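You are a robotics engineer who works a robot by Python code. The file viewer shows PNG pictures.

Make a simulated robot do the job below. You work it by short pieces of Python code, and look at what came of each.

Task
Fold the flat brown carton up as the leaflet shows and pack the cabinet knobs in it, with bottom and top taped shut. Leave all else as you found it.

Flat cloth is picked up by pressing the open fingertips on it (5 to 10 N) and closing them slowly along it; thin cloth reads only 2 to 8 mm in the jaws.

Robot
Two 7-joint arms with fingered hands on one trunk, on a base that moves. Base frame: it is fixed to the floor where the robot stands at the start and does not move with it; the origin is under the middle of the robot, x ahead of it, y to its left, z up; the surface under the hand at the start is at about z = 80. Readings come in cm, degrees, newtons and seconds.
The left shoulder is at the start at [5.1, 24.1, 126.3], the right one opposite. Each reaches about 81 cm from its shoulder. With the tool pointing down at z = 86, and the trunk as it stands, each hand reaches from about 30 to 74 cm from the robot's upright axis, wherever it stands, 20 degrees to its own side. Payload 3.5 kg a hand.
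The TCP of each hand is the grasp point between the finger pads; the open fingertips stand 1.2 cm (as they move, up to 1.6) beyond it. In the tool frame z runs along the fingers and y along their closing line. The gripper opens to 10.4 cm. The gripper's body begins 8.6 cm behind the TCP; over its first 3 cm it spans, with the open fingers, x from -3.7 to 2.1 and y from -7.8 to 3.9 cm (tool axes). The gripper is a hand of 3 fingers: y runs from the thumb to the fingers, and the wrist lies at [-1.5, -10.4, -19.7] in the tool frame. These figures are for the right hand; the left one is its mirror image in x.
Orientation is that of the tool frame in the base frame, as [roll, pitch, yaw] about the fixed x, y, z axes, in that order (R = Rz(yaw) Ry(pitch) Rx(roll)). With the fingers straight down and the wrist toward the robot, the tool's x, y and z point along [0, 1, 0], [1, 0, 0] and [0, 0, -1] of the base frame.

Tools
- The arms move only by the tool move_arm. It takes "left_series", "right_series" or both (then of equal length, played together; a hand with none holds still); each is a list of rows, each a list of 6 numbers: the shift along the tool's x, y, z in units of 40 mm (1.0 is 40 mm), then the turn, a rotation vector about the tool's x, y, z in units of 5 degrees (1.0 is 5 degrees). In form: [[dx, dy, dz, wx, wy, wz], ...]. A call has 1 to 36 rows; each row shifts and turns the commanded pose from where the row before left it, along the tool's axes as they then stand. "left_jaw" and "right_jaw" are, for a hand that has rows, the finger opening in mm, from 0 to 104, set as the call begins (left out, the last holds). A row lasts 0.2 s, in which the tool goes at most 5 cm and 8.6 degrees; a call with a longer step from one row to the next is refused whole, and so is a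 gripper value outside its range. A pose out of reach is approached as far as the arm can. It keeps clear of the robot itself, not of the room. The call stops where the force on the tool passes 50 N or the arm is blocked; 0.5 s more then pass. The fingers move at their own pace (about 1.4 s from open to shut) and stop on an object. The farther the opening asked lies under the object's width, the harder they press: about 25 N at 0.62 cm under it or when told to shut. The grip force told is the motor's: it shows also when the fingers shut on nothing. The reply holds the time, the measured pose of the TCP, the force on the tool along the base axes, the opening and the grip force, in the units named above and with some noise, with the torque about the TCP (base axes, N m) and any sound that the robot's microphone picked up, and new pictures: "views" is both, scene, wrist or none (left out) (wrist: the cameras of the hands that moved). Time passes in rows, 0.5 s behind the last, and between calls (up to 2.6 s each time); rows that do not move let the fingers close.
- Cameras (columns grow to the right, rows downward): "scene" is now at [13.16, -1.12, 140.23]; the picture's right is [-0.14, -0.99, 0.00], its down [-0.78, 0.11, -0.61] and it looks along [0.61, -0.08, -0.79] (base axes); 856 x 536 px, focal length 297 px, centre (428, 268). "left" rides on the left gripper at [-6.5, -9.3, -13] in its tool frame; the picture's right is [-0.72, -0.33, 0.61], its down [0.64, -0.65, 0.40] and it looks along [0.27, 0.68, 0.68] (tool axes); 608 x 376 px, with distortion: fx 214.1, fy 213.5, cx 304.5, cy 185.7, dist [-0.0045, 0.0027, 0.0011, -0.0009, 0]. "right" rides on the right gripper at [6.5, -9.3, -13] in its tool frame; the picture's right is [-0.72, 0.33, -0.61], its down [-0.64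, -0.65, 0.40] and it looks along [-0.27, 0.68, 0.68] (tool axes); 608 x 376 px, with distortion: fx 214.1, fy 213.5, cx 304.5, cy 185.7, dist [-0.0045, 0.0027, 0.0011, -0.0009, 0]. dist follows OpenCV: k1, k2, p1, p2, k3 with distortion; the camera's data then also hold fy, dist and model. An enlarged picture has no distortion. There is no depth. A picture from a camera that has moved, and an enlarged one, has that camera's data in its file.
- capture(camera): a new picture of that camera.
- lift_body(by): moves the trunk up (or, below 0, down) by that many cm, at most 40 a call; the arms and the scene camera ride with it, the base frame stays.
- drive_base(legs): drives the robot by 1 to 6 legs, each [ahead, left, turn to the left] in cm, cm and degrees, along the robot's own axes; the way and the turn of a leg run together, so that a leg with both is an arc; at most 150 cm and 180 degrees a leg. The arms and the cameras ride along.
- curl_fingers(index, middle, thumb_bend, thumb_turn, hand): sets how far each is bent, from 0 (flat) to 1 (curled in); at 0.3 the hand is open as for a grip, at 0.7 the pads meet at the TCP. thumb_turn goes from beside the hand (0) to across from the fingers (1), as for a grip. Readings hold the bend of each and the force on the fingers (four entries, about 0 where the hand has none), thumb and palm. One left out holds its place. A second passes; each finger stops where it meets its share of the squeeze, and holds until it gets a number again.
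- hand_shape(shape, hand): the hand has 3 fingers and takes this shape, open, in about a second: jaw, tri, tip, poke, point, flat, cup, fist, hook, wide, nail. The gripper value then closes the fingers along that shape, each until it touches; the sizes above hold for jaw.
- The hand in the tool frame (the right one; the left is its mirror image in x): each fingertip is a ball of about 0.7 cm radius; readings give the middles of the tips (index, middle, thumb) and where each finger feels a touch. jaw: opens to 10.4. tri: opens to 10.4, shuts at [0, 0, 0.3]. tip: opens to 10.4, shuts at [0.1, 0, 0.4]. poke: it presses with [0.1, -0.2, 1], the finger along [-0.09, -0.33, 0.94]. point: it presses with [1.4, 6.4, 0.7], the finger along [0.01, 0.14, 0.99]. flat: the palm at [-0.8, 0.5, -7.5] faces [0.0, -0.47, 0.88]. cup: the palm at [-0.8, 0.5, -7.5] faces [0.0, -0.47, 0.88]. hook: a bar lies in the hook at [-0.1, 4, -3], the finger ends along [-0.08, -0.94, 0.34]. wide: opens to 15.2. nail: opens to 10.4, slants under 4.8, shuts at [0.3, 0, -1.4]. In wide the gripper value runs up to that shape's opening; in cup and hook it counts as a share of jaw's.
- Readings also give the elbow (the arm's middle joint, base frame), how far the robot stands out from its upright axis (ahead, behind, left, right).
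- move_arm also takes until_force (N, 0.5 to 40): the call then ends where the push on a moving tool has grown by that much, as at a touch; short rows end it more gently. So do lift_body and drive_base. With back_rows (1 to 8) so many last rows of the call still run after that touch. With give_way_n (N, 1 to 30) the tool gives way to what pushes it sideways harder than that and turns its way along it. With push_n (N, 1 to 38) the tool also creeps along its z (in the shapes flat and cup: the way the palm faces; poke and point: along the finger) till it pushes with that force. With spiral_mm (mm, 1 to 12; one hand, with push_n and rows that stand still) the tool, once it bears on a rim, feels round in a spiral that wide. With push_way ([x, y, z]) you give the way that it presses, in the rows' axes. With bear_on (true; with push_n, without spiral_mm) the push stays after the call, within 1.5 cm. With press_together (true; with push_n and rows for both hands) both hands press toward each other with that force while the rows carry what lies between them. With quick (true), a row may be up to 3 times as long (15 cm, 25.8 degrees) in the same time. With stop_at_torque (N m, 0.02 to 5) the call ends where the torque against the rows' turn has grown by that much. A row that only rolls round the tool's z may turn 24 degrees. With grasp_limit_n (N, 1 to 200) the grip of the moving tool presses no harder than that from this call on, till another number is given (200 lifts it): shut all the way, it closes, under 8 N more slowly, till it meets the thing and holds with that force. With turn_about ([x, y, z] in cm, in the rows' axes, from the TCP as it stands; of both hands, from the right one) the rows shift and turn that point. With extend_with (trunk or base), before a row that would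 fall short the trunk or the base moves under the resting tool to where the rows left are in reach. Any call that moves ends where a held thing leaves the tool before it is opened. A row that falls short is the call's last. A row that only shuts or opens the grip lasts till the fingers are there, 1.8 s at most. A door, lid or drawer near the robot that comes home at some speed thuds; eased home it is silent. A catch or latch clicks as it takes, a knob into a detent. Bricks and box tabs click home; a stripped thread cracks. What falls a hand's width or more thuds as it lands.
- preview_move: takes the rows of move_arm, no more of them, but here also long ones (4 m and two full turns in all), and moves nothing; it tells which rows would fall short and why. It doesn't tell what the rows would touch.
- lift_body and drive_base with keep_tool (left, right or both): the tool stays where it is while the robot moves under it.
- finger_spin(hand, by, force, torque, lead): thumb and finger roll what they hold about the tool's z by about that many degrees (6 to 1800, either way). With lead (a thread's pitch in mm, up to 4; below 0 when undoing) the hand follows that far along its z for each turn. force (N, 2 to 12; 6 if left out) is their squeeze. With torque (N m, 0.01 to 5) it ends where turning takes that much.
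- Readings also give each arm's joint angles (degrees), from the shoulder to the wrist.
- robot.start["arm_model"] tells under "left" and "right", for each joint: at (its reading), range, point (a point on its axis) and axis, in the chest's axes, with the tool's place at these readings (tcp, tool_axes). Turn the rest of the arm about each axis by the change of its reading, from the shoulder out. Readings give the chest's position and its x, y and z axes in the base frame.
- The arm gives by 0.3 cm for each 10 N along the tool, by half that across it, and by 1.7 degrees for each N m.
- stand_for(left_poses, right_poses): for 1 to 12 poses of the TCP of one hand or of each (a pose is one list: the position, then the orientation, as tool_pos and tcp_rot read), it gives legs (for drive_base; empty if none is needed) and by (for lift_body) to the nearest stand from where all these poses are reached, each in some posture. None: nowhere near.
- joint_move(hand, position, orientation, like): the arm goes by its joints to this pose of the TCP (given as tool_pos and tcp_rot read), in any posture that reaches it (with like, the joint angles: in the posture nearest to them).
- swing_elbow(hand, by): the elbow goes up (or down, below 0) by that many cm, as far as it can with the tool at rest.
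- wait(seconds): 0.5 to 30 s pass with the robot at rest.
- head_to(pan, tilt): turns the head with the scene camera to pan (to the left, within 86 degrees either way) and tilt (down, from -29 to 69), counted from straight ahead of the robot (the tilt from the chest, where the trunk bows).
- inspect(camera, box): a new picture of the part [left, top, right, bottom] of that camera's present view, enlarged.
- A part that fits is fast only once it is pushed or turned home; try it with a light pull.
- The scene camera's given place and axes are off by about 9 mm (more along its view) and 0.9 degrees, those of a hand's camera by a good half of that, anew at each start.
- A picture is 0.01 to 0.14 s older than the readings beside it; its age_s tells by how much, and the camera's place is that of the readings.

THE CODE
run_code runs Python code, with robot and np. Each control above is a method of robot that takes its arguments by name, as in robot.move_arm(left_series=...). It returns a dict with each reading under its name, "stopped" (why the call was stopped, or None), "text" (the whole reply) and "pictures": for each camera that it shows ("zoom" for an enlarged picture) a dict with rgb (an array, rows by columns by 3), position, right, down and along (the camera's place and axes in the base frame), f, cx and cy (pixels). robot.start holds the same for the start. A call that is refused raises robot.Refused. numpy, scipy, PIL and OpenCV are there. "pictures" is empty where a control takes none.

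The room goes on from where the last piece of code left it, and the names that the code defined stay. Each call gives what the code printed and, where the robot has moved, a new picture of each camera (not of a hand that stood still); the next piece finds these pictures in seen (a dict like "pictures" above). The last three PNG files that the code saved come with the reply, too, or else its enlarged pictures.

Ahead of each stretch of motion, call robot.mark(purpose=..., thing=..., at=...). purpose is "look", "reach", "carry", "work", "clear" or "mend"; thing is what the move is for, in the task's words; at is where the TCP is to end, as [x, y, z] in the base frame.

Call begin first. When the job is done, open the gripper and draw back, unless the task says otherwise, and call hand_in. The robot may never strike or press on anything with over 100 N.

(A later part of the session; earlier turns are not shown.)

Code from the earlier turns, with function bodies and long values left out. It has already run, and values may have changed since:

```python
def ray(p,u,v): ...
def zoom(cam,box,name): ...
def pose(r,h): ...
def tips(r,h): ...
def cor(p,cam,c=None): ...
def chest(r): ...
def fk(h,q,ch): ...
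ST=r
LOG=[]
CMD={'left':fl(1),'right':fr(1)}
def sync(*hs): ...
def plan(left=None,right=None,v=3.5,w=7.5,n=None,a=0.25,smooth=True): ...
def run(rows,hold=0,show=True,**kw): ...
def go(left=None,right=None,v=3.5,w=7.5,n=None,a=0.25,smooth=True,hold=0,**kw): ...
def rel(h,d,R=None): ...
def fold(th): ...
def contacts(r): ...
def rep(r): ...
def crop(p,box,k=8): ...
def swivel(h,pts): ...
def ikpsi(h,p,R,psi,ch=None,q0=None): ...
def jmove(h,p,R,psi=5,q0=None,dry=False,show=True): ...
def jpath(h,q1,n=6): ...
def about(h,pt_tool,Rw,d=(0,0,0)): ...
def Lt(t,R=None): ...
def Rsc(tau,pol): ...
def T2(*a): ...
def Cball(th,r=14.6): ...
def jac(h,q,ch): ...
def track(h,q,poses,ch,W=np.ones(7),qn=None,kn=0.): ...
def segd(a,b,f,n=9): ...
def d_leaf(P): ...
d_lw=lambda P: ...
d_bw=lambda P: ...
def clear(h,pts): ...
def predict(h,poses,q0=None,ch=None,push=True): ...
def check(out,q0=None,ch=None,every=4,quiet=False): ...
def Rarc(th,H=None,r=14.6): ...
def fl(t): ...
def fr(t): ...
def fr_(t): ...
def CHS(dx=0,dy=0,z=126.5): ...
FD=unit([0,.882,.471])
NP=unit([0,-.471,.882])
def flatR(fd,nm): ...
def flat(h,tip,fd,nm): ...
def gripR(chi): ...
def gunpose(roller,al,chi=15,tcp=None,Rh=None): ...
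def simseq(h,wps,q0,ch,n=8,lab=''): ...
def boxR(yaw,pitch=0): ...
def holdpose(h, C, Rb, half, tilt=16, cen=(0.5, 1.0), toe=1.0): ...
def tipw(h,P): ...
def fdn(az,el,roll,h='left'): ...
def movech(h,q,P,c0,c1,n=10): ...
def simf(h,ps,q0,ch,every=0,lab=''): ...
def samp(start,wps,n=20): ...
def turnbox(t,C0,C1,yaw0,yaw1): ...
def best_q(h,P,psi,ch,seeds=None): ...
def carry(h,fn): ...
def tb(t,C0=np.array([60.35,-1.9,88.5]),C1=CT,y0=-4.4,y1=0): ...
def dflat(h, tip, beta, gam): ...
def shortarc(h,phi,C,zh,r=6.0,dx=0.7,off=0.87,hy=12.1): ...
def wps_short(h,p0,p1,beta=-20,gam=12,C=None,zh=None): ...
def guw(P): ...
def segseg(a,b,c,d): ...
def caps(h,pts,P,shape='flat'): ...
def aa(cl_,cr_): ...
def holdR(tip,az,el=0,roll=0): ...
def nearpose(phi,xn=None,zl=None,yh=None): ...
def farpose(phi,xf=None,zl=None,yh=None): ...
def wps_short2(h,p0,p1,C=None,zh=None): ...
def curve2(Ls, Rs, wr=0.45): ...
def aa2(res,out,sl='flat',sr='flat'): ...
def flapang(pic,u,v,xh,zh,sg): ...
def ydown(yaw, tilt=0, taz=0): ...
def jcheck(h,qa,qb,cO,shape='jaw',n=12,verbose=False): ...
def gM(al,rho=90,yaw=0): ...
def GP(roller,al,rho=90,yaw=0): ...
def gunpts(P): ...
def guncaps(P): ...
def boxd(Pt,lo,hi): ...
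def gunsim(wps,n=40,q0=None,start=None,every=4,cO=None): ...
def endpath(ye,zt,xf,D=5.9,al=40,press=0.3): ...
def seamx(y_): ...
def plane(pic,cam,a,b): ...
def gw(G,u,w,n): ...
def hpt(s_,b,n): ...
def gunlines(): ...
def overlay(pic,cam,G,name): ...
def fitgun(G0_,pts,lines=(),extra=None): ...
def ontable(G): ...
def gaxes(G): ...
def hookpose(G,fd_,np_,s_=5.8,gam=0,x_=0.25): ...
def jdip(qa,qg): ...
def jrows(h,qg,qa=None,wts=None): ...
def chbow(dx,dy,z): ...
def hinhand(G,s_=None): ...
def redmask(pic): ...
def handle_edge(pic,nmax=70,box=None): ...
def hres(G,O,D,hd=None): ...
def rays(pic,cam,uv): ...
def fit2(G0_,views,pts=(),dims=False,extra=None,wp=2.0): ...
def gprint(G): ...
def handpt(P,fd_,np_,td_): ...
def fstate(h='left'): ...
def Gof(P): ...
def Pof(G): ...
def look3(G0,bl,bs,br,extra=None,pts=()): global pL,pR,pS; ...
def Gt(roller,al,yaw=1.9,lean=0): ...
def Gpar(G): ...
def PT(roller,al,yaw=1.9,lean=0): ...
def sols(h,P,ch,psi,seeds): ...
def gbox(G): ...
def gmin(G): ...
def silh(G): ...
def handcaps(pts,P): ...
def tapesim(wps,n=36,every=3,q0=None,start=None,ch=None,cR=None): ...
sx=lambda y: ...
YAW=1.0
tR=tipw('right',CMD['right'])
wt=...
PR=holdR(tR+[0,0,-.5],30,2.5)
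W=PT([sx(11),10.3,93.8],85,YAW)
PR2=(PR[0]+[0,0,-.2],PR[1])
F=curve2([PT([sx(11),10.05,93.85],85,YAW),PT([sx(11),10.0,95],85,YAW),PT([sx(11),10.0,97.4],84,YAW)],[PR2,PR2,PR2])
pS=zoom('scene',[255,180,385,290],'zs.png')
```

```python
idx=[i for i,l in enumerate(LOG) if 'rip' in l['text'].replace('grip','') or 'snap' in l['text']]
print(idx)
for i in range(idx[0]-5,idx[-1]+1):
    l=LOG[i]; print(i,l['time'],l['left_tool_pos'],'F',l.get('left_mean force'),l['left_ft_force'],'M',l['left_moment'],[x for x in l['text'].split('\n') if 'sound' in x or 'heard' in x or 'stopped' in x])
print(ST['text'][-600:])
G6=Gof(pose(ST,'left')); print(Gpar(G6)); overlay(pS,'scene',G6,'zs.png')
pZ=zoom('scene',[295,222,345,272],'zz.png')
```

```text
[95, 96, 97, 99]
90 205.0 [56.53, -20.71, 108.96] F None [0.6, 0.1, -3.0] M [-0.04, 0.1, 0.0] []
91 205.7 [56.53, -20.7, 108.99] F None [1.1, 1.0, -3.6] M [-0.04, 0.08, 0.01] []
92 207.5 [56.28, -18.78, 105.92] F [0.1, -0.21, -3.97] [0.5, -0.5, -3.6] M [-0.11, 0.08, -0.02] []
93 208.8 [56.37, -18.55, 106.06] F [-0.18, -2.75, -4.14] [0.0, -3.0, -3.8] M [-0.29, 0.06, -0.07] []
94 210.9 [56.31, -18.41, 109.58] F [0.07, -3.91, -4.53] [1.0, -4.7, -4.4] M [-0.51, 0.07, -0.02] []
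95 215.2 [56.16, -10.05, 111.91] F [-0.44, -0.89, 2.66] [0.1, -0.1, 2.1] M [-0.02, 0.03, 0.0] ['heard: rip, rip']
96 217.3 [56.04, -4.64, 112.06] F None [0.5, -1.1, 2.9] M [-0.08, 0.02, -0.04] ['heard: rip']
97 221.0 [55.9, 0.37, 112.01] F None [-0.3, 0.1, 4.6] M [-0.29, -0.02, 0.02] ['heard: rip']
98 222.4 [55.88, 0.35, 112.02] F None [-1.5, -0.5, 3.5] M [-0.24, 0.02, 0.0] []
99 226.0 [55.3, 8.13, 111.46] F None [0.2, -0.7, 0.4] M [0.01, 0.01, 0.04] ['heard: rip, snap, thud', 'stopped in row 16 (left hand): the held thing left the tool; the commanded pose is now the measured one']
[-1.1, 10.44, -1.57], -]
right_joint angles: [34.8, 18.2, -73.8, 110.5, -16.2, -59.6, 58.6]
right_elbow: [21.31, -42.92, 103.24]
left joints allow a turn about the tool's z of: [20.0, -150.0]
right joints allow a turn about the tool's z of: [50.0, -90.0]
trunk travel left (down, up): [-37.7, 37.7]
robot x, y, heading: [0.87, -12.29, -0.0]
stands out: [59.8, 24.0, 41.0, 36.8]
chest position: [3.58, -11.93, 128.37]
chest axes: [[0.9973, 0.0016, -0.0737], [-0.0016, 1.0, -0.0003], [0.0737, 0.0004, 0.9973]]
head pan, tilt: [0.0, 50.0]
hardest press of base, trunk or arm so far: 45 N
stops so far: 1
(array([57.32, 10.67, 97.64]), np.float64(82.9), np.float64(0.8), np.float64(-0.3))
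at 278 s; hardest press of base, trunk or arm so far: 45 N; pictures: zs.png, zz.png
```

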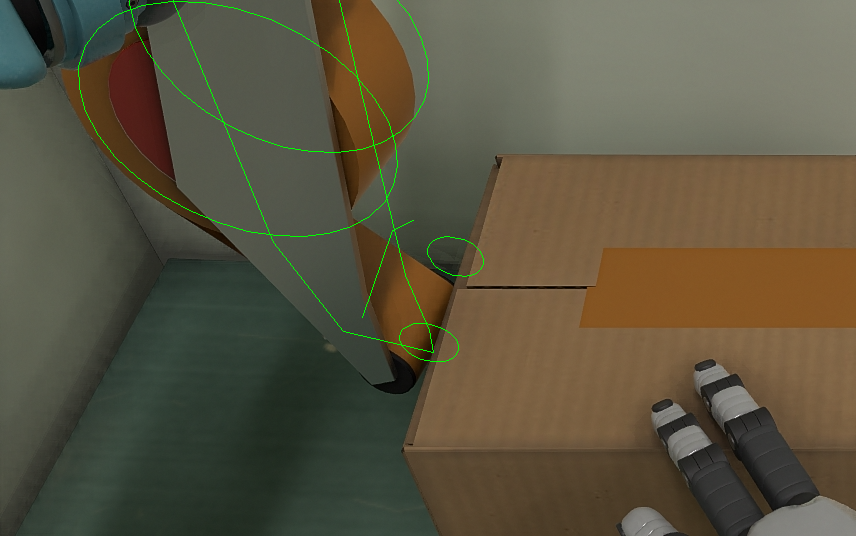

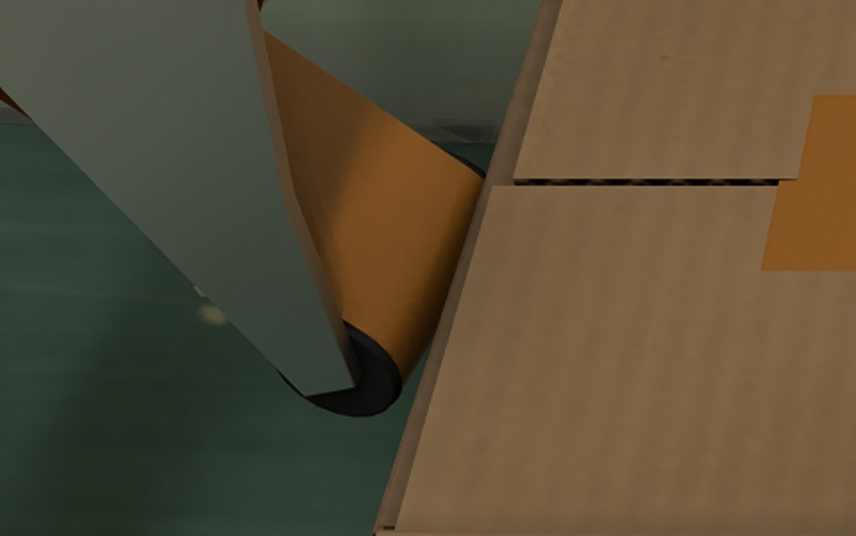

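```python
pS2=zoom('scene',[225,70,345,190],'zs2.png'); pL=zoom('left',[150,0,420,300],'zl.png'); pR=zoom('right',[225,0,385,120],'zr.png')
def mksil(pic,rol=(),rolls=(),lines=()):
    pc=cor(pic,'scene')
    def f(G):
        o=[]
        for uv,n in rolls:
            O,d=ray(pc,*uv); nn=G[1][:,2]; Pq=O+d*((gw(G,11,5.05,n)-O)@nn)/(d@nn); o.append(1.0*(np.linalg.norm(Pq-gw(G,11,5.05,n))-5.4))
        return o
    return f
def rolsil(pic,edge,disc):
    pc=cor(pic,'scene')
    def f(G):
        o=[]
        if edge:
            oo,nn=plane(pic,'scene',*edge)
            for n in (0.6,5.4): o.append(3*(abs((gw(G,0,0,n)-oo)@nn)-1.25))
        for uv,n in disc:
            O,d=ray(pc,*uv); nn=G[1][:,2]; Pq=O+d*((gw(G,0,0,n)-O)@nn)/(d@nn); o.append(3.0*(np.linalg.norm(Pq-gw(G,0,0,n))-1.22))
        return o
    return f
f1=mksil(pS,rolls=(((414,95),5.5),((395,30),5.5),((63,72),.5),((110,160),.5),((190,222),.5)))
f2=rolsil(pZ,((484,182),(403,378)),(((283,376),.5),((320,406),.5),((365,416),.5),((401,390),.5),((385,345),.5),((350,323),.5),((465,158),5.7)))
G6f=fit2((G6[0]+[-1.5,0.8,0],G6[1]),[(pL,'left',None),(pS2,'scene',None)],extra=lambda G:f1(G)+f2(G))
print(Gpar(G6f),np.round(f1(G6f),2),np.round(f2(G6f),2))
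def inhand(G):
    for s_ in (2,6.4,12): print(s_,hinhand(G,s_),end=' ')
    p_,R_=pose(ST,'left'); a_,b_,n_=gaxes(G); H=np.array([FD,NP,[1,0,0]])
    print('a',np.round(H@R_.T@a_,2),'b',np.round(H@R_.T@b_,2),'n',np.round(H@R_.T@n_,2))
inhand(G6); inhand(G6f)
overlay(pS,'scene',G6f,'zs.png'); overlay(pL,'left',G6f,'zl.png'); overlay(pS2,'scene',G6f,'zs2.png')
```

```text
n [70, 70] rms [0.1, 0.1] dims 
(array([55.61, 11.73, 97.47]), np.float64(80.9), np.float64(-6.1), np.float64(4.0)) [-0.05  0.08 -0.18 -0.44 -0.32] [-0.3  -1.35  0.05  0.23  0.21 -0.    0.44  0.51 -0.07]
2 [-2.76 -6.84  4.42] 6.4 [-3.02 -5.88  0.13] 12 [-3.35 -4.67 -5.32] a [-0.06  0.22 -0.97] b [-0.19 -0.96 -0.2 ] n [ 0.98 -0.17 -0.1 ]
2 [-3.18 -7.07  4.69] 6.4 [-3.21 -5.98  0.43] 12 [-3.24 -4.59 -4.99] a [-0.01  0.25 -0.97] b [-0.06 -0.97 -0.25] n [ 1.   -0.06 -0.02]
at 278 s; hardest press of base, trunk or arm so far: 45 N; pictures: zs.png, zl.png, zs2.png
```

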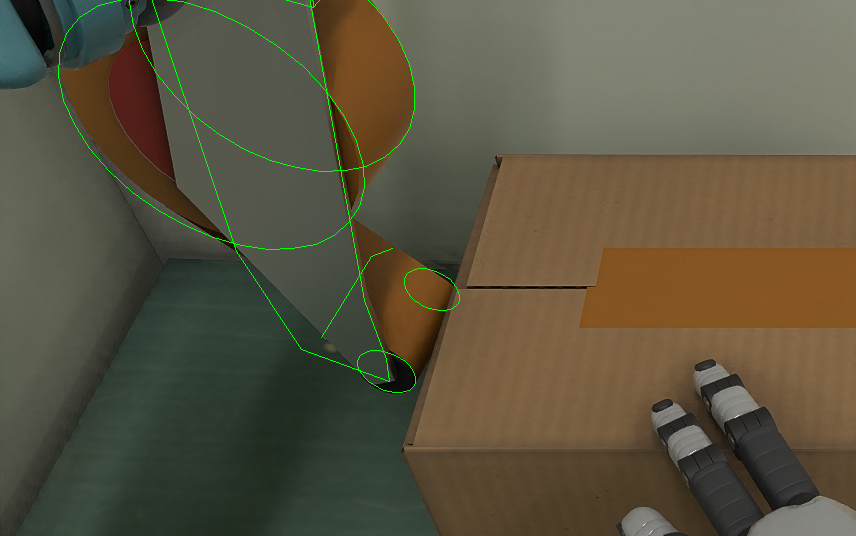

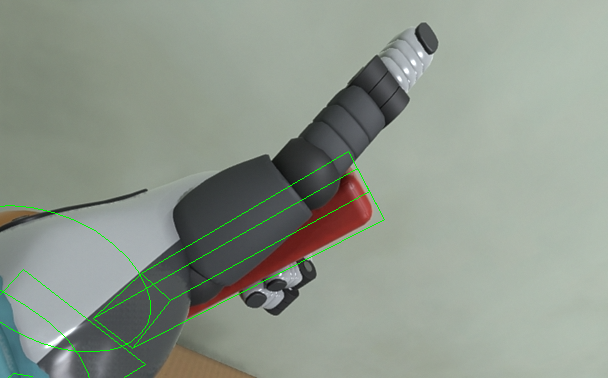

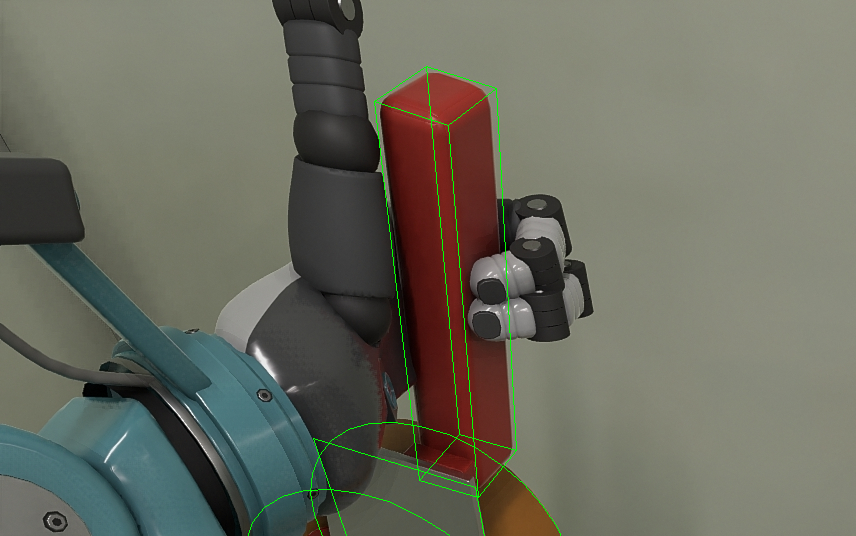

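```python
p0_,R0_=pose(ST,'left'); GH=(R0_.T@(G6f[0]-p0_),R0_.T@G6f[1])
print(Gpar(Gof(CMD['left'])))
robot.mark(purpose='mend',thing='tape gun',at=[float(x) for x in PT([57.0,12.9,97.4],83,YAW)[0]])
r=go(left=[PT([55.9,12.2,97.4],82,-3,3),PT([57.0,12.9,97.4],83,YAW)],v=0.7,w=2,hold=3); fstate('left')
pS=zoom('scene',[255,180,385,290],'zs.png'); pZ=zoom('scene',[285,220,345,270],'zz.png')
overlay(pS,'scene',Gof(pose(ST,'left')),'zs.png')
```

```text
(array([55.41, 11.05, 97.22]), np.float64(82.1), np.float64(-5.9), np.float64(4.2))
t 280.3 stopped: None
  L [59.82, 5.41, 121.51] [-45.1, 86.9, -109.3] F [0.7, -0.7, -3.6] M [-0.4, -0.15, 0.01] gap 8.4 grip 33.9 ff [30.8, 13.7, 0.0, 0.0, 8.3, 15.5] 
     q [27.6, 19.0, -2.2, 110.7, 48.1, -43.8, 75.9] elb [19.8, 21.61, 103.3]
  R [43.52, -5.43, 92.8] [153.4, 0.1, 120.0] F [-0.7, -0.4, 8.1] M [0.29, -0.61, 0.01] gap 0.0 grip 0.0 ff [3.6, 4.5, 0.0, 0.0, 0.0, 0.0] 
     q [34.8, 18.2, -73.8, 110.5, -16.1, -59.6, 58.5] elb [21.66, -42.76, 102.96]
  chest [3.58, -11.97, 128.37] [0.9973, 0.0016, -0.0737] out [60.3, 24.0, 39.9, 36.9] base [0.87, -12.29, -0.0]
  >> left_mean force: [0.04, -0.07, -4.24]
  >> left_touch: [[-0.43, -0.83, -5.68], [0.24, -1.22, -5.88], [-4.97, -1.51, -7.63]]
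  >> right_mean force: [0.17, 0.21, 8.29]
  >> right_touch: [[1.19, 9.43, -2.01], [-1.13, 10.44, -1.46], -]
  >> left joints allow a turn about the tool's z of: [20.0, -140.0]
  >> hardest press of base, trunk or arm so far: 45 N
  >> stops so far: 1
bend [0.98, 1.0, 0.36, 0.01] fd [-3.4 -3.9 -3.3] np [-4.4 -4.5 -6.5] x [ -0.54   0.54 -10.27] ff [30.8, 13.7, 0.0, 0.0, 8.3, 15.5]
  touch fd,np,x [[-3.4, -4.6, -0.43], [-3.8, -4.6, 0.24], [-4.9, -6.0, -4.97]]
at 280 s; hardest press of base, trunk or arm so far: 45 N; pictures: scene, right, left, zz.png, zs.png
```

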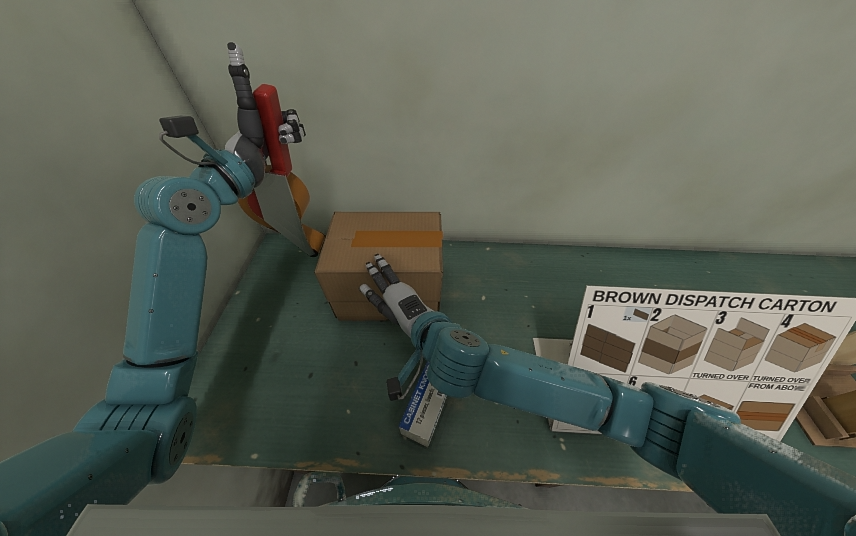

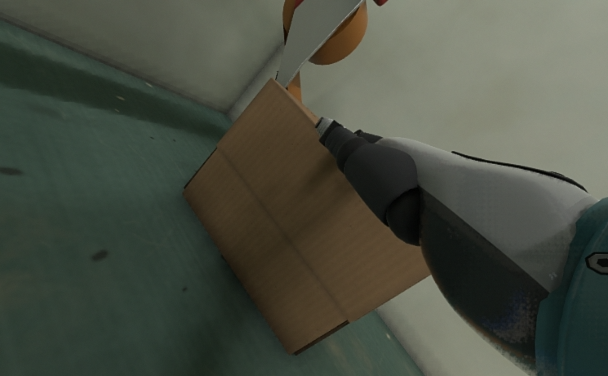

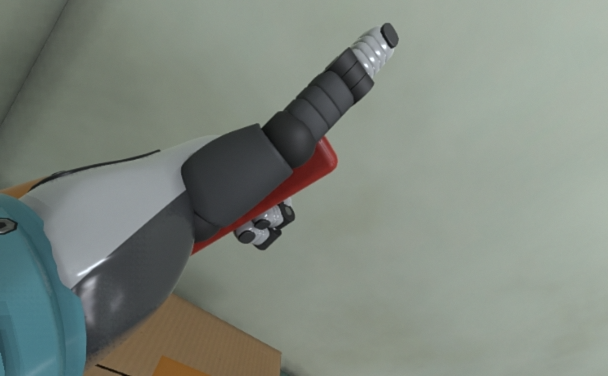

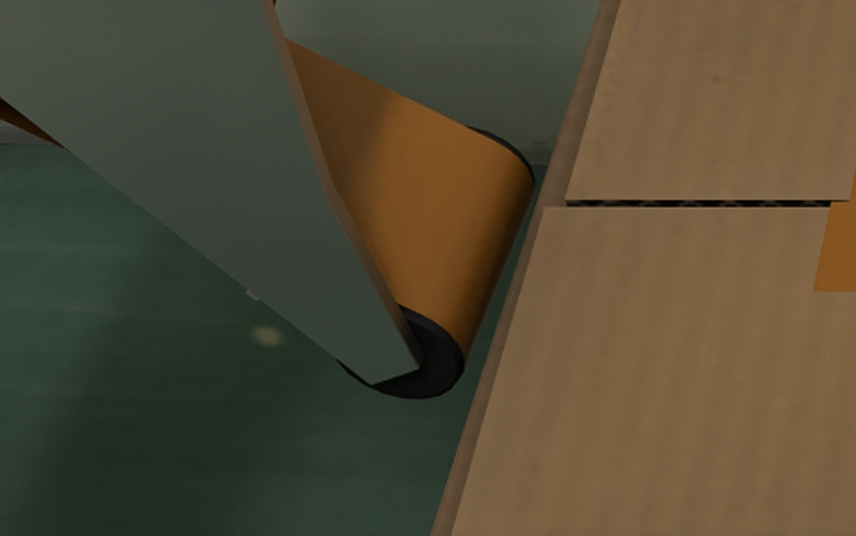

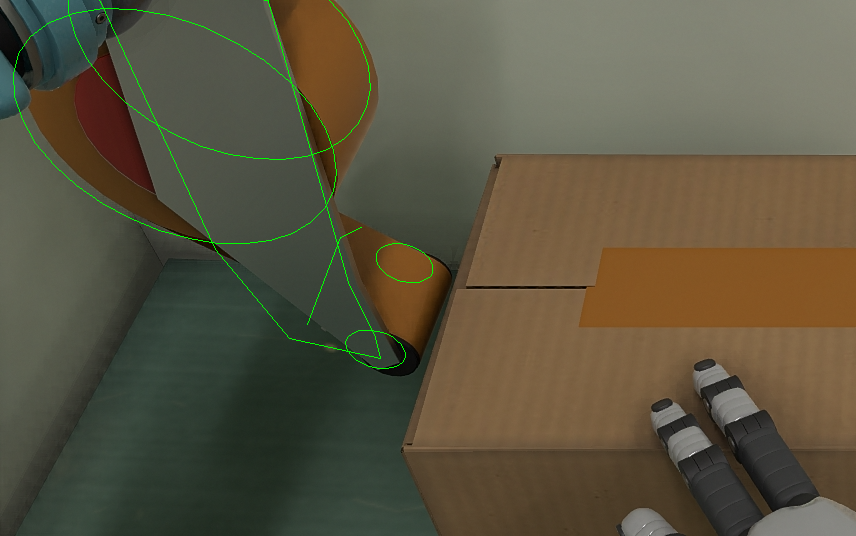

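```python
pS2=zoom('scene',[205,70,325,190],'zs2.png'); pL=zoom('left',[150,0,420,300],'zl.png'); pR=zoom('right',[255,0,385,120],'zr.png')
f1=mksil(pS,rolls=(((378,100),5.5),((360,35),5.5),((30,97),.5),((75,175),.5),((170,232),.5)))
f2=rolsil(pZ,((533,184),(466,352)),(((340,362),.5),((380,391),.5),((420,399),.5),((463,372),.5),((447,327),.5),((405,305),.5),((490,131),5.7),((520,153),5.7)))
G7=Gof(pose(ST,'left'))
G7f=fit2((G7[0]+[-.3,-0.7,0],G7[1]),[(pL,'left',None),(pS2,'scene',None)],extra=lambda G:list(np.array(f1(G))*.5)+f2(G))
print(Gpar(G7),Gpar(G7f),np.round(f1(G7f),2),np.round(f2(G7f),2)); inhand(G7f)
overlay(pZ,'scene',G7f,'zz.png'); overlay(pR,'right',G7f,'zr.png'); overlay(pS2,'scene',G7f,'zs2.png')
```

```text
n [70, 70] rms [0.1, 0.11] dims 
(array([57.07, 12.91, 97.44]), np.float64(83.0), np.float64(1.0), np.float64(-0.1)) (array([56.57, 12.05, 97.57]), np.float64(85.4), np.float64(0.1), np.float64(1.2)) [-0.04 -0.11 -0.22 -0.2  -0.21] [-0.45  0.05  0.1   0.17  0.2  -0.1   0.41  0.66 -0.    0.02]
2 [-3.25 -6.99  4.56] 6.4 [-3.2  -6.08  0.26] 12 [-3.13 -4.92 -5.22] a [ 0.01  0.21 -0.98] b [-0.04 -0.98 -0.21] n [ 1.   -0.04  0.  ]
at 280 s; hardest press of base, trunk or arm so far: 45 N; pictures: zz.png, zr.png, zs2.png
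```

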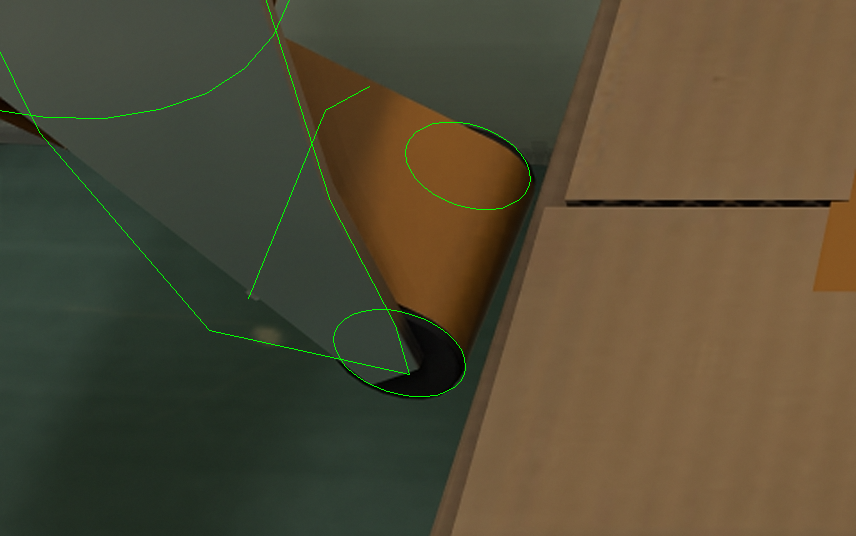

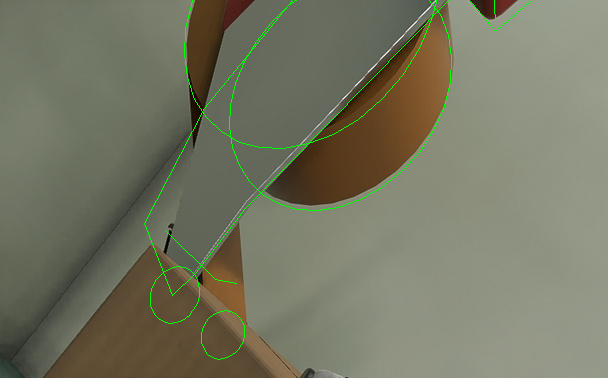

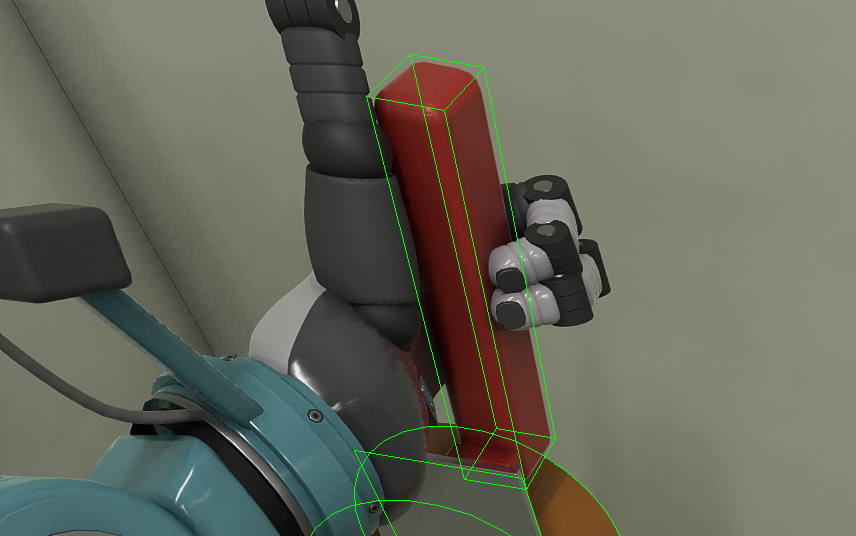

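```python
p0_,R0_=pose(ST,'left'); GH=(R0_.T@(G7f[0]-p0_),R0_.T@G7f[1])
W=PT([57.3,9.55,93.7],87,1.5)
robot.mark(purpose='work',thing='bottom seam of the carton (tape)',at=[float(x) for x in W[0]])
r=go(left=[PT([57.2,11.9,94.8],86.5,1.2),PT([57.3,11.2,93.7],87,1.5),W],v=0.8,w=2,hold=3); fstate('left')
pS=zoom('scene',[255,180,385,290],'zs.png'); pZ=zoom('scene',[285,220,345,270],'zz.png')
overlay(pZ,'scene',Gof(pose(ST,'left')),'zz.png'); print(Gpar(Gof(pose(ST,'left'))))
```

```text
t 283.0 stopped: None
  L [60.12, 3.85, 117.96] [-16.8, 86.9, -79.7] F [-0.4, 3.6, -4.4] M [0.34, -0.18, -0.08] gap 8.53 grip 25.5 ff [17.9, 10.9, 0.1, 0.0, 0.0, 22.2] 
     q [23.6, 15.5, -4.2, 108.2, 46.1, -36.5, 71.3] elb [17.89, 19.91, 101.58]
  R [43.54, -5.41, 92.84] [153.3, 0.1, 119.9] F [0.2, 0.1, 8.9] M [0.38, -0.6, -0.04] gap 9.57 grip 0.0 ff [3.6, 5.0, 0.0, 0.1, 0.0, 0.1] 
     q [34.7, 18.2, -73.8, 110.5, -16.3, -59.6, 58.6] elb [21.29, -42.95, 103.42]
  chest [3.59, -11.93, 128.37] [0.9973, 0.0016, -0.0737] out [61.0, 24.0, 37.8, 36.8] base [0.87, -12.29, -0.0]
  >> left_mean force: [0.24, 3.56, -4.51]
  >> left_touch: [[-0.63, -0.75, -5.56], [0.39, -1.05, -6.02], -]
  >> right_mean force: [-0.22, -0.81, 8.48]
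  >> right_touch: [[1.16, 9.42, -2.0], [-1.12, 10.36, -1.55], -]
  >> left joints allow a turn about the tool's z of: [360.0, -150.0]
  >> hardest press of base, trunk or arm so far: 45 N
  >> stops so far: 1
bend [0.96, 1.0, 0.35, 0.0] fd [-3.2 -3.7 -3.4] np [-4.2 -4.5 -6.9] x [ -0.57   0.59 -10.21] ff [17.9, 10.9, 0.1, 0.0, 0.0, 22.2]
  touch fd,np,x [[-3.3, -4.6, -0.63], [-3.8, -4.8, 0.39], None]
(array([57.35, 10.37, 93.93]), np.float64(85.5), np.float64(1.4), np.float64(-0.3))
at 283 s; hardest press of base, trunk or arm so far: 45 N; pictures: scene, right, left, zs.png, zz.png
```

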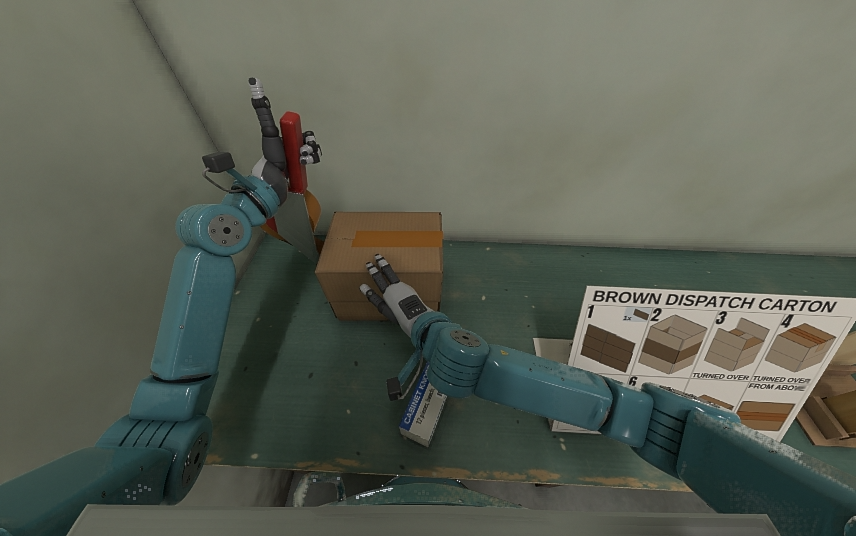

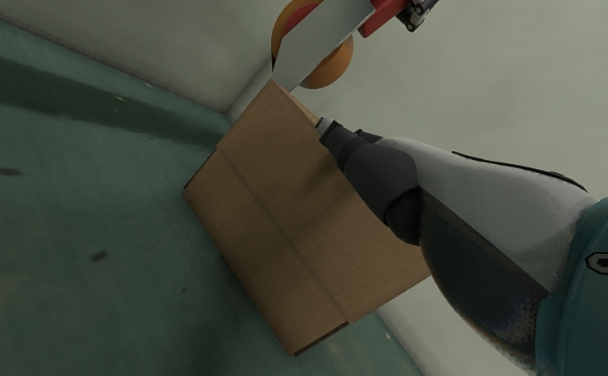

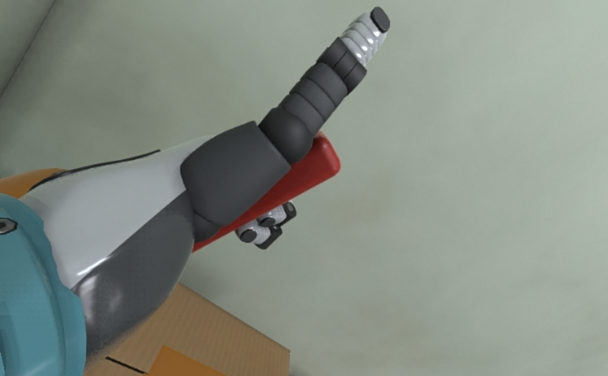

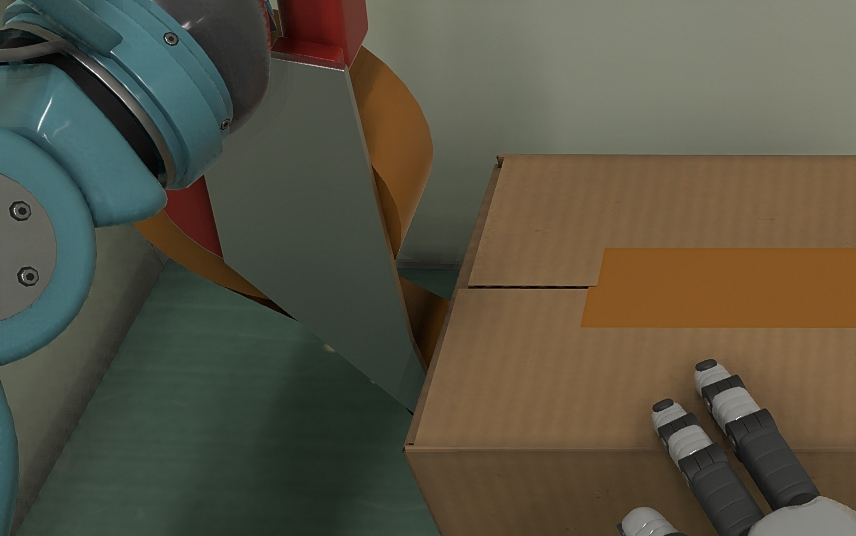

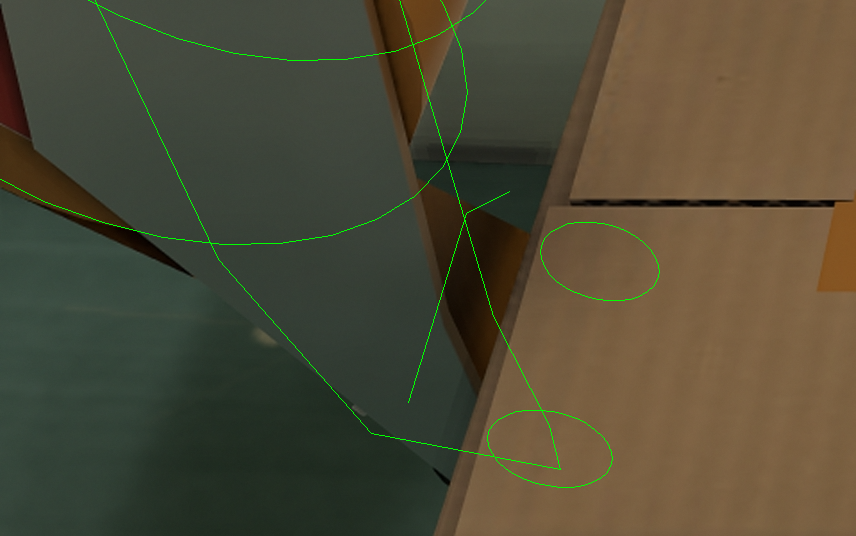

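```python
r=go(left=[PT([57.35,9.5,95.5],87,1.5),PT([57.35,9.45,97.8],86.5,1.5)],v=0.7,w=2,hold=2); fstate('left')
pZ=zoom('scene',[285,220,345,270],'zz.png')
overlay(pZ,'scene',Gof(pose(ST,'left')),'zz.png'); print(Gpar(Gof(pose(ST,'left'))))
```

```text
t 285.3 stopped: None
  L [60.26, 3.52, 122.14] [-15.7, 87.5, -78.6] F [0.6, 3.3, -4.2] M [0.35, -0.12, -0.07] gap 8.4 grip 28.1 ff [20.0, 12.1, 0.0, 0.0, 0.6, 23.2] 
     q [28.4, 14.2, -3.1, 111.0, 41.6, -44.0, 76.3] elb [20.07, 19.53, 102.62]
  R [43.58, -5.37, 92.99] [153.0, -0.1, 120.0] F [-0.2, -1.2, 9.7] M [0.5, -0.62, 0.0] gap 0.0 grip 0.1 ff [6.4, 3.6, 0.1, 0.0, 0.0, 0.1] 
     q [34.7, 18.2, -73.7, 110.6, -16.4, -59.4, 58.7] elb [21.29, -42.95, 103.42]
  chest [3.58, -11.94, 128.37] [0.9973, 0.0016, -0.0737] out [61.0, 24.0, 37.1, 36.9] base [0.87, -12.29, -0.0]
  >> left_mean force: [0.23, 3.12, -4.15]
  >> left_touch: [[-0.55, -0.7, -5.58], [0.44, -1.12, -6.05], [-4.79, -1.25, -7.33]]
  >> right_mean force: [0.18, -0.94, 9.63]
  >> right_touch: [[1.1, 9.32, -1.94], [-1.14, 10.39, -1.38], -]
  >> left joints allow a turn about the tool's z of: [340.0, -140.0]
  >> hardest press of base, trunk or arm so far: 45 N
  >> stops so far: 1
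bend [0.97, 1.0, 0.35, 0.04] fd [-3.3 -3.9 -3.4] np [-4.2 -4.4 -6.7] x [ -0.39   0.6  -10.22] ff [20.0, 12.1, 0.0, 0.0, 0.6, 23.2]
  touch fd,np,x [[-3.2, -4.6, -0.55], [-3.8, -4.8, 0.44], [-4.6, -5.9, -4.79]]
(array([57.46, 10.29, 98.18]), np.float64(84.9), np.float64(1.4), np.float64(-0.3))
at 285 s; hardest press of base, trunk or arm so far: 45 N; pictures: scene, right, left, zz.png
```

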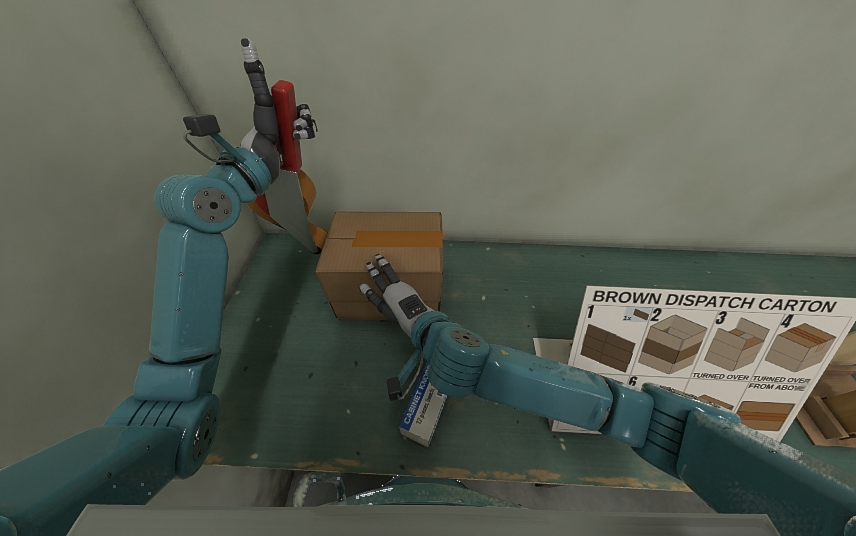

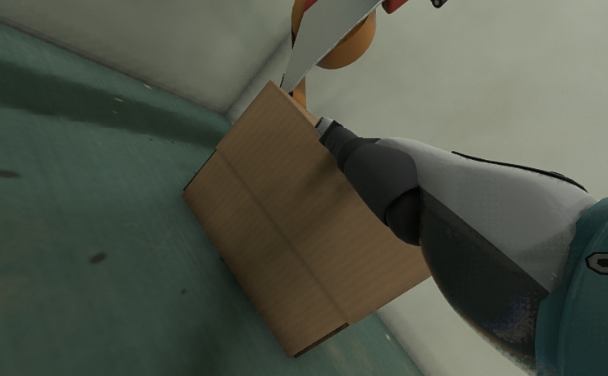

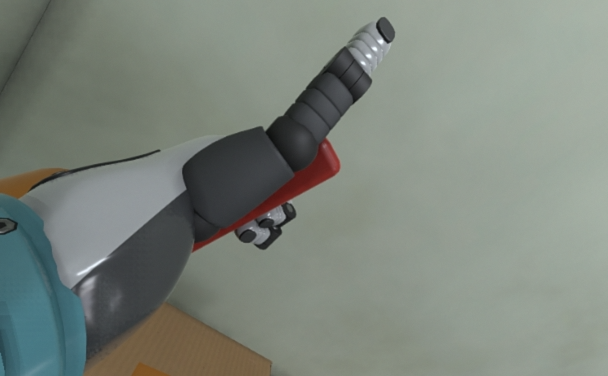

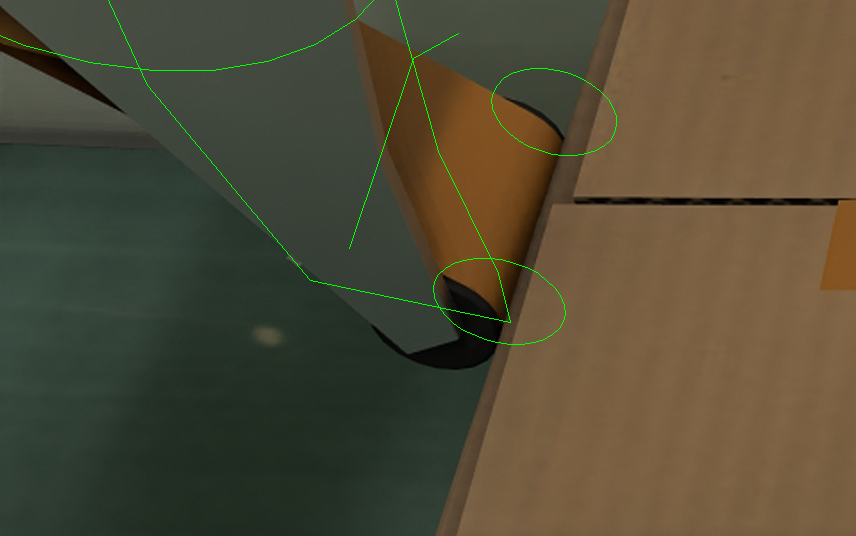

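```python
pS2=zoom('scene',[220,60,340,180],'zs2.png'); pL=zoom('left',[150,0,420,300],'zl.png'); pR=zoom('right',[255,0,385,120],'zr.png')
f2=rolsil(pZ,None,(((374,326),.5),((410,359),.5),((452,370),.5),((494,352),.5),((490,308),.5),((446,277),.5),((522,104),5.7),((556,128),5.7)))
G8=Gof(pose(ST,'left'))
G8f=fit2((G8[0]+[-.3,0.8,-.2],G8[1]),[(pL,'left',None),(pS2,'scene',None)],extra=lambda G:f2(G)+[(hinhand(G,6.4)[2]-0.27)*2])
print(Gpar(G8),Gpar(G8f),np.round(f2(G8f),2)); inhand(G8f)
overlay(pZ,'scene',G8f,'zz.png'); overlay(pR,'right',G8f,'zr.png')
```

```text
n [70, 70] rms [0.13, 0.14] dims 
(array([57.46, 10.29, 98.18]), np.float64(84.9), np.float64(1.4), np.float64(-0.3)) (array([56.83, 11.3 , 98.11]), np.float64(82.2), np.float64(1.0), np.float64(1.3)) [ 0.    0.06  0.12 -0.21 -0.    0.55 -0.16  0.06]
2 [-3.35 -7.1   4.64] 6.4 [-3.18 -6.    0.38] 12 [-2.97 -4.58 -5.03] a [ 0.04  0.25 -0.97] b [-0.03 -0.97 -0.25] n [ 1.   -0.04  0.03]
at 285 s; hardest press of base, trunk or arm so far: 45 N; pictures: zl.png, zz.png, zr.png
```

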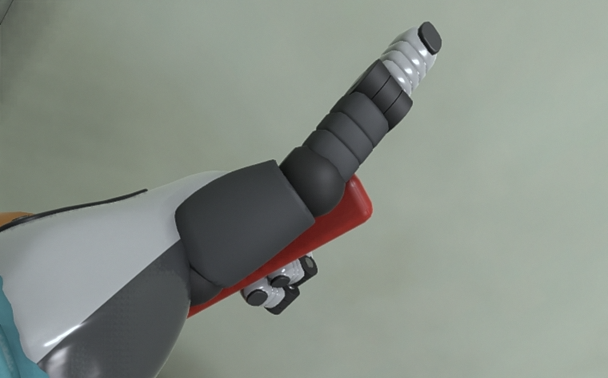

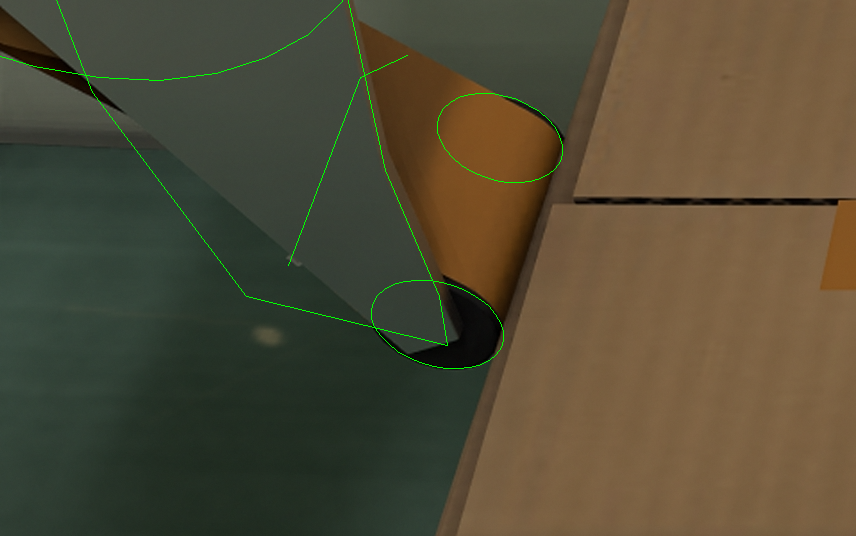

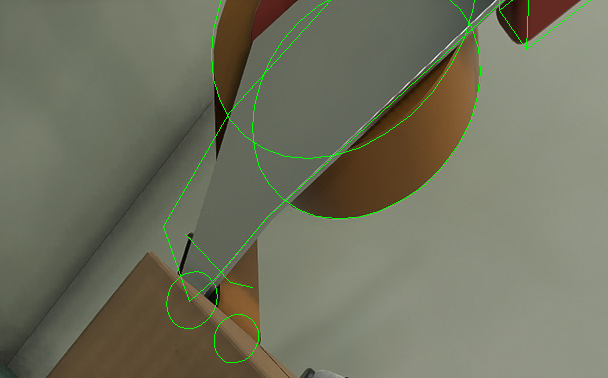

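```python
LN=-1.3
r=go(left=[PT([57.6,9.25,98.7],86,1.5,LN),PT([57.6,9.0,99.2],85.5,1.5,LN),PT([57.6,8.5,99.55],85,1.5,LN),PT([57.65,6.0,99.58],83,1.5,LN)],v=0.5,w=2,hold=3); fstate('left')
pZ=zoom('scene',[295,205,385,275],'zz.png')
overlay(pZ,'scene',Gof(pose(ST,'left')),'zz.png'); print(Gpar(Gof(pose(ST,'left'))))
```

```text
t 289.4 stopped: None
  L [59.91, -1.63, 123.55] [77.2, 88.6, 14.2] F [0.6, 0.4, 2.9] M [0.18, -0.03, -0.01] gap 8.46 grip 19.9 ff [16.9, 10.4, 0.0, 0.0, 2.9, 9.3] 
     q [32.2, 13.1, -11.8, 113.0, 29.2, -45.1, 86.2] elb [22.12, 18.2, 103.37]
  R [43.42, -5.46, 92.83] [153.4, 0.1, 119.9] F [-0.6, -0.9, 8.4] M [0.32, -0.54, -0.01] gap 9.6 grip 0.0 ff [3.8, 4.4, 0.0, 0.0, 0.1, 0.0] 
     q [34.7, 18.2, -73.7, 110.5, -16.3, -59.6, 58.6] elb [21.29, -42.95, 103.42]
  chest [3.52, -12.05, 128.31] [0.9973, 0.0016, -0.0734] out [60.6, 24.0, 36.3, 36.9] base [0.87, -12.29, -0.0]
  >> left_mean force: [0.12, 0.42, 2.43]
  >> left_touch: [[-0.44, -0.69, -5.69], [0.27, -1.19, -5.95], [-6.42, -1.3, -7.66]]
  >> right_mean force: [-0.88, -0.4, 8.27]
  >> right_touch: [[1.14, 9.42, -2.06], [-1.12, 10.49, -1.46], -]
  >> left joints allow a turn about the tool's z of: [340.0, -130.0]
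  >> heard: rip
  >> hardest press of base, trunk or arm so far: 45 N
  >> stops so far: 1
bend [0.97, 1.0, 0.36, 0.02] fd [-3.2 -3.8 -3.5] np [-4.4 -4.5 -6.5] x [ -0.53   0.54 -10.3 ] ff [16.9, 10.4, 0.0, 0.0, 2.9, 9.3]
  touch fd,np,x [[-3.3, -4.7, -0.44], [-3.9, -4.7, 0.27], [-4.8, -6.1, -6.42]]
(array([57.48,  6.3 , 99.91]), np.float64(82.1), np.float64(1.3), np.float64(-1.2))
at 289 s; hardest press of base, trunk or arm so far: 45 N; pictures: scene, right, left, zz.png
```

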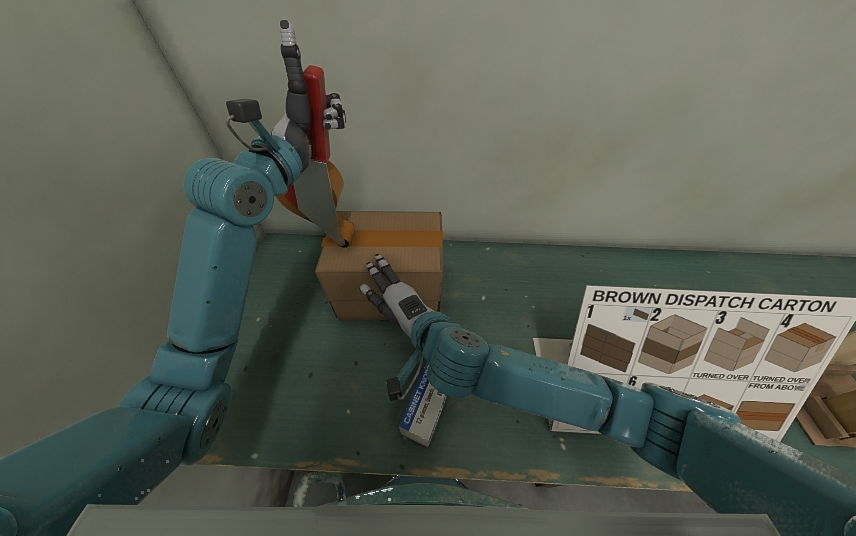

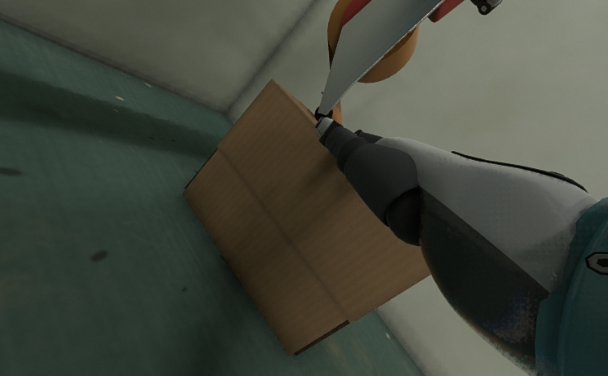

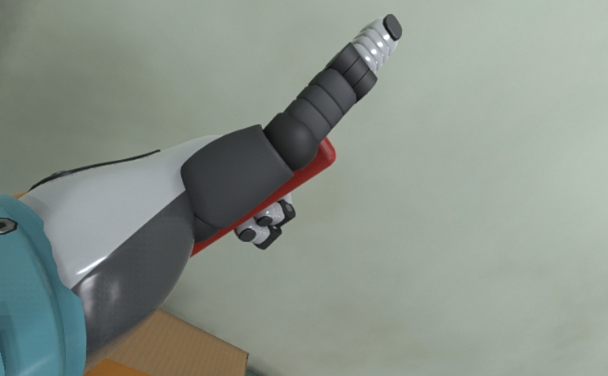

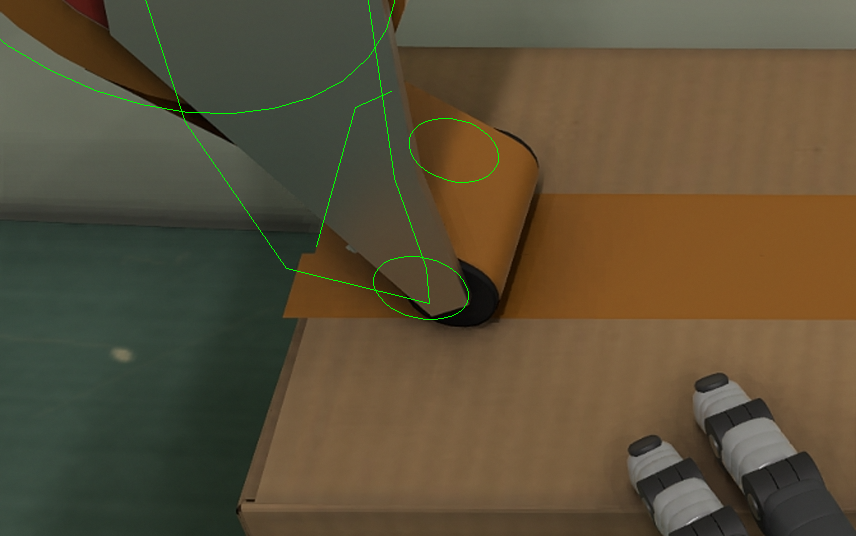

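```python
pS2=zoom('scene',[250,50,370,170],'zs2.png'); pL=zoom('left',[150,0,420,300],'zl.png'); pR=zoom('right',[285,0,445,140],'zr.png')
f2=rolsil(pZ,None,(((420,308),.5),((445,323),.5),((472,326),.5),((498,303),.5),((487,275),.5),((462,260),.5),((510,132),5.7),((536,156),5.7)))
G9=Gof(pose(ST,'left'))
G9f=fit2((G9[0]+[-.3,-0.8,0],G9[1]),[(pL,'left',None),(pS2,'scene',None)],extra=lambda G:f2(G))
print(Gpar(G9),Gpar(G9f),np.round(f2(G9f),2)); inhand(G9f)
overlay(pL,'left',G9f,'zl.png'); overlay(pR,'right',G9f,'zr.png'); overlay(pS2,'scene',G9f,'zs2.png')
```

```text
n [70, 70] rms [0.14, 0.15] dims 
(array([57.48,  6.3 , 99.91]), np.float64(82.1), np.float64(1.3), np.float64(-1.2)) (array([57.34,  5.32, 99.87]), np.float64(84.7), np.float64(-0.5), np.float64(0.2)) [-0.04  0.17  0.21 -0.21  0.02  0.28 -0.08  0.07]
2 [-2.94 -6.88  4.58] 6.4 [-2.82 -6.16  0.24] 12 [-2.66 -5.25 -5.28] a [ 0.03  0.16 -0.99] b [-0.01 -0.99 -0.16] n [ 1.   -0.01  0.03]
at 289 s; hardest press of base, trunk or arm so far: 45 N; pictures: zl.png, zr.png, zs2.png
```

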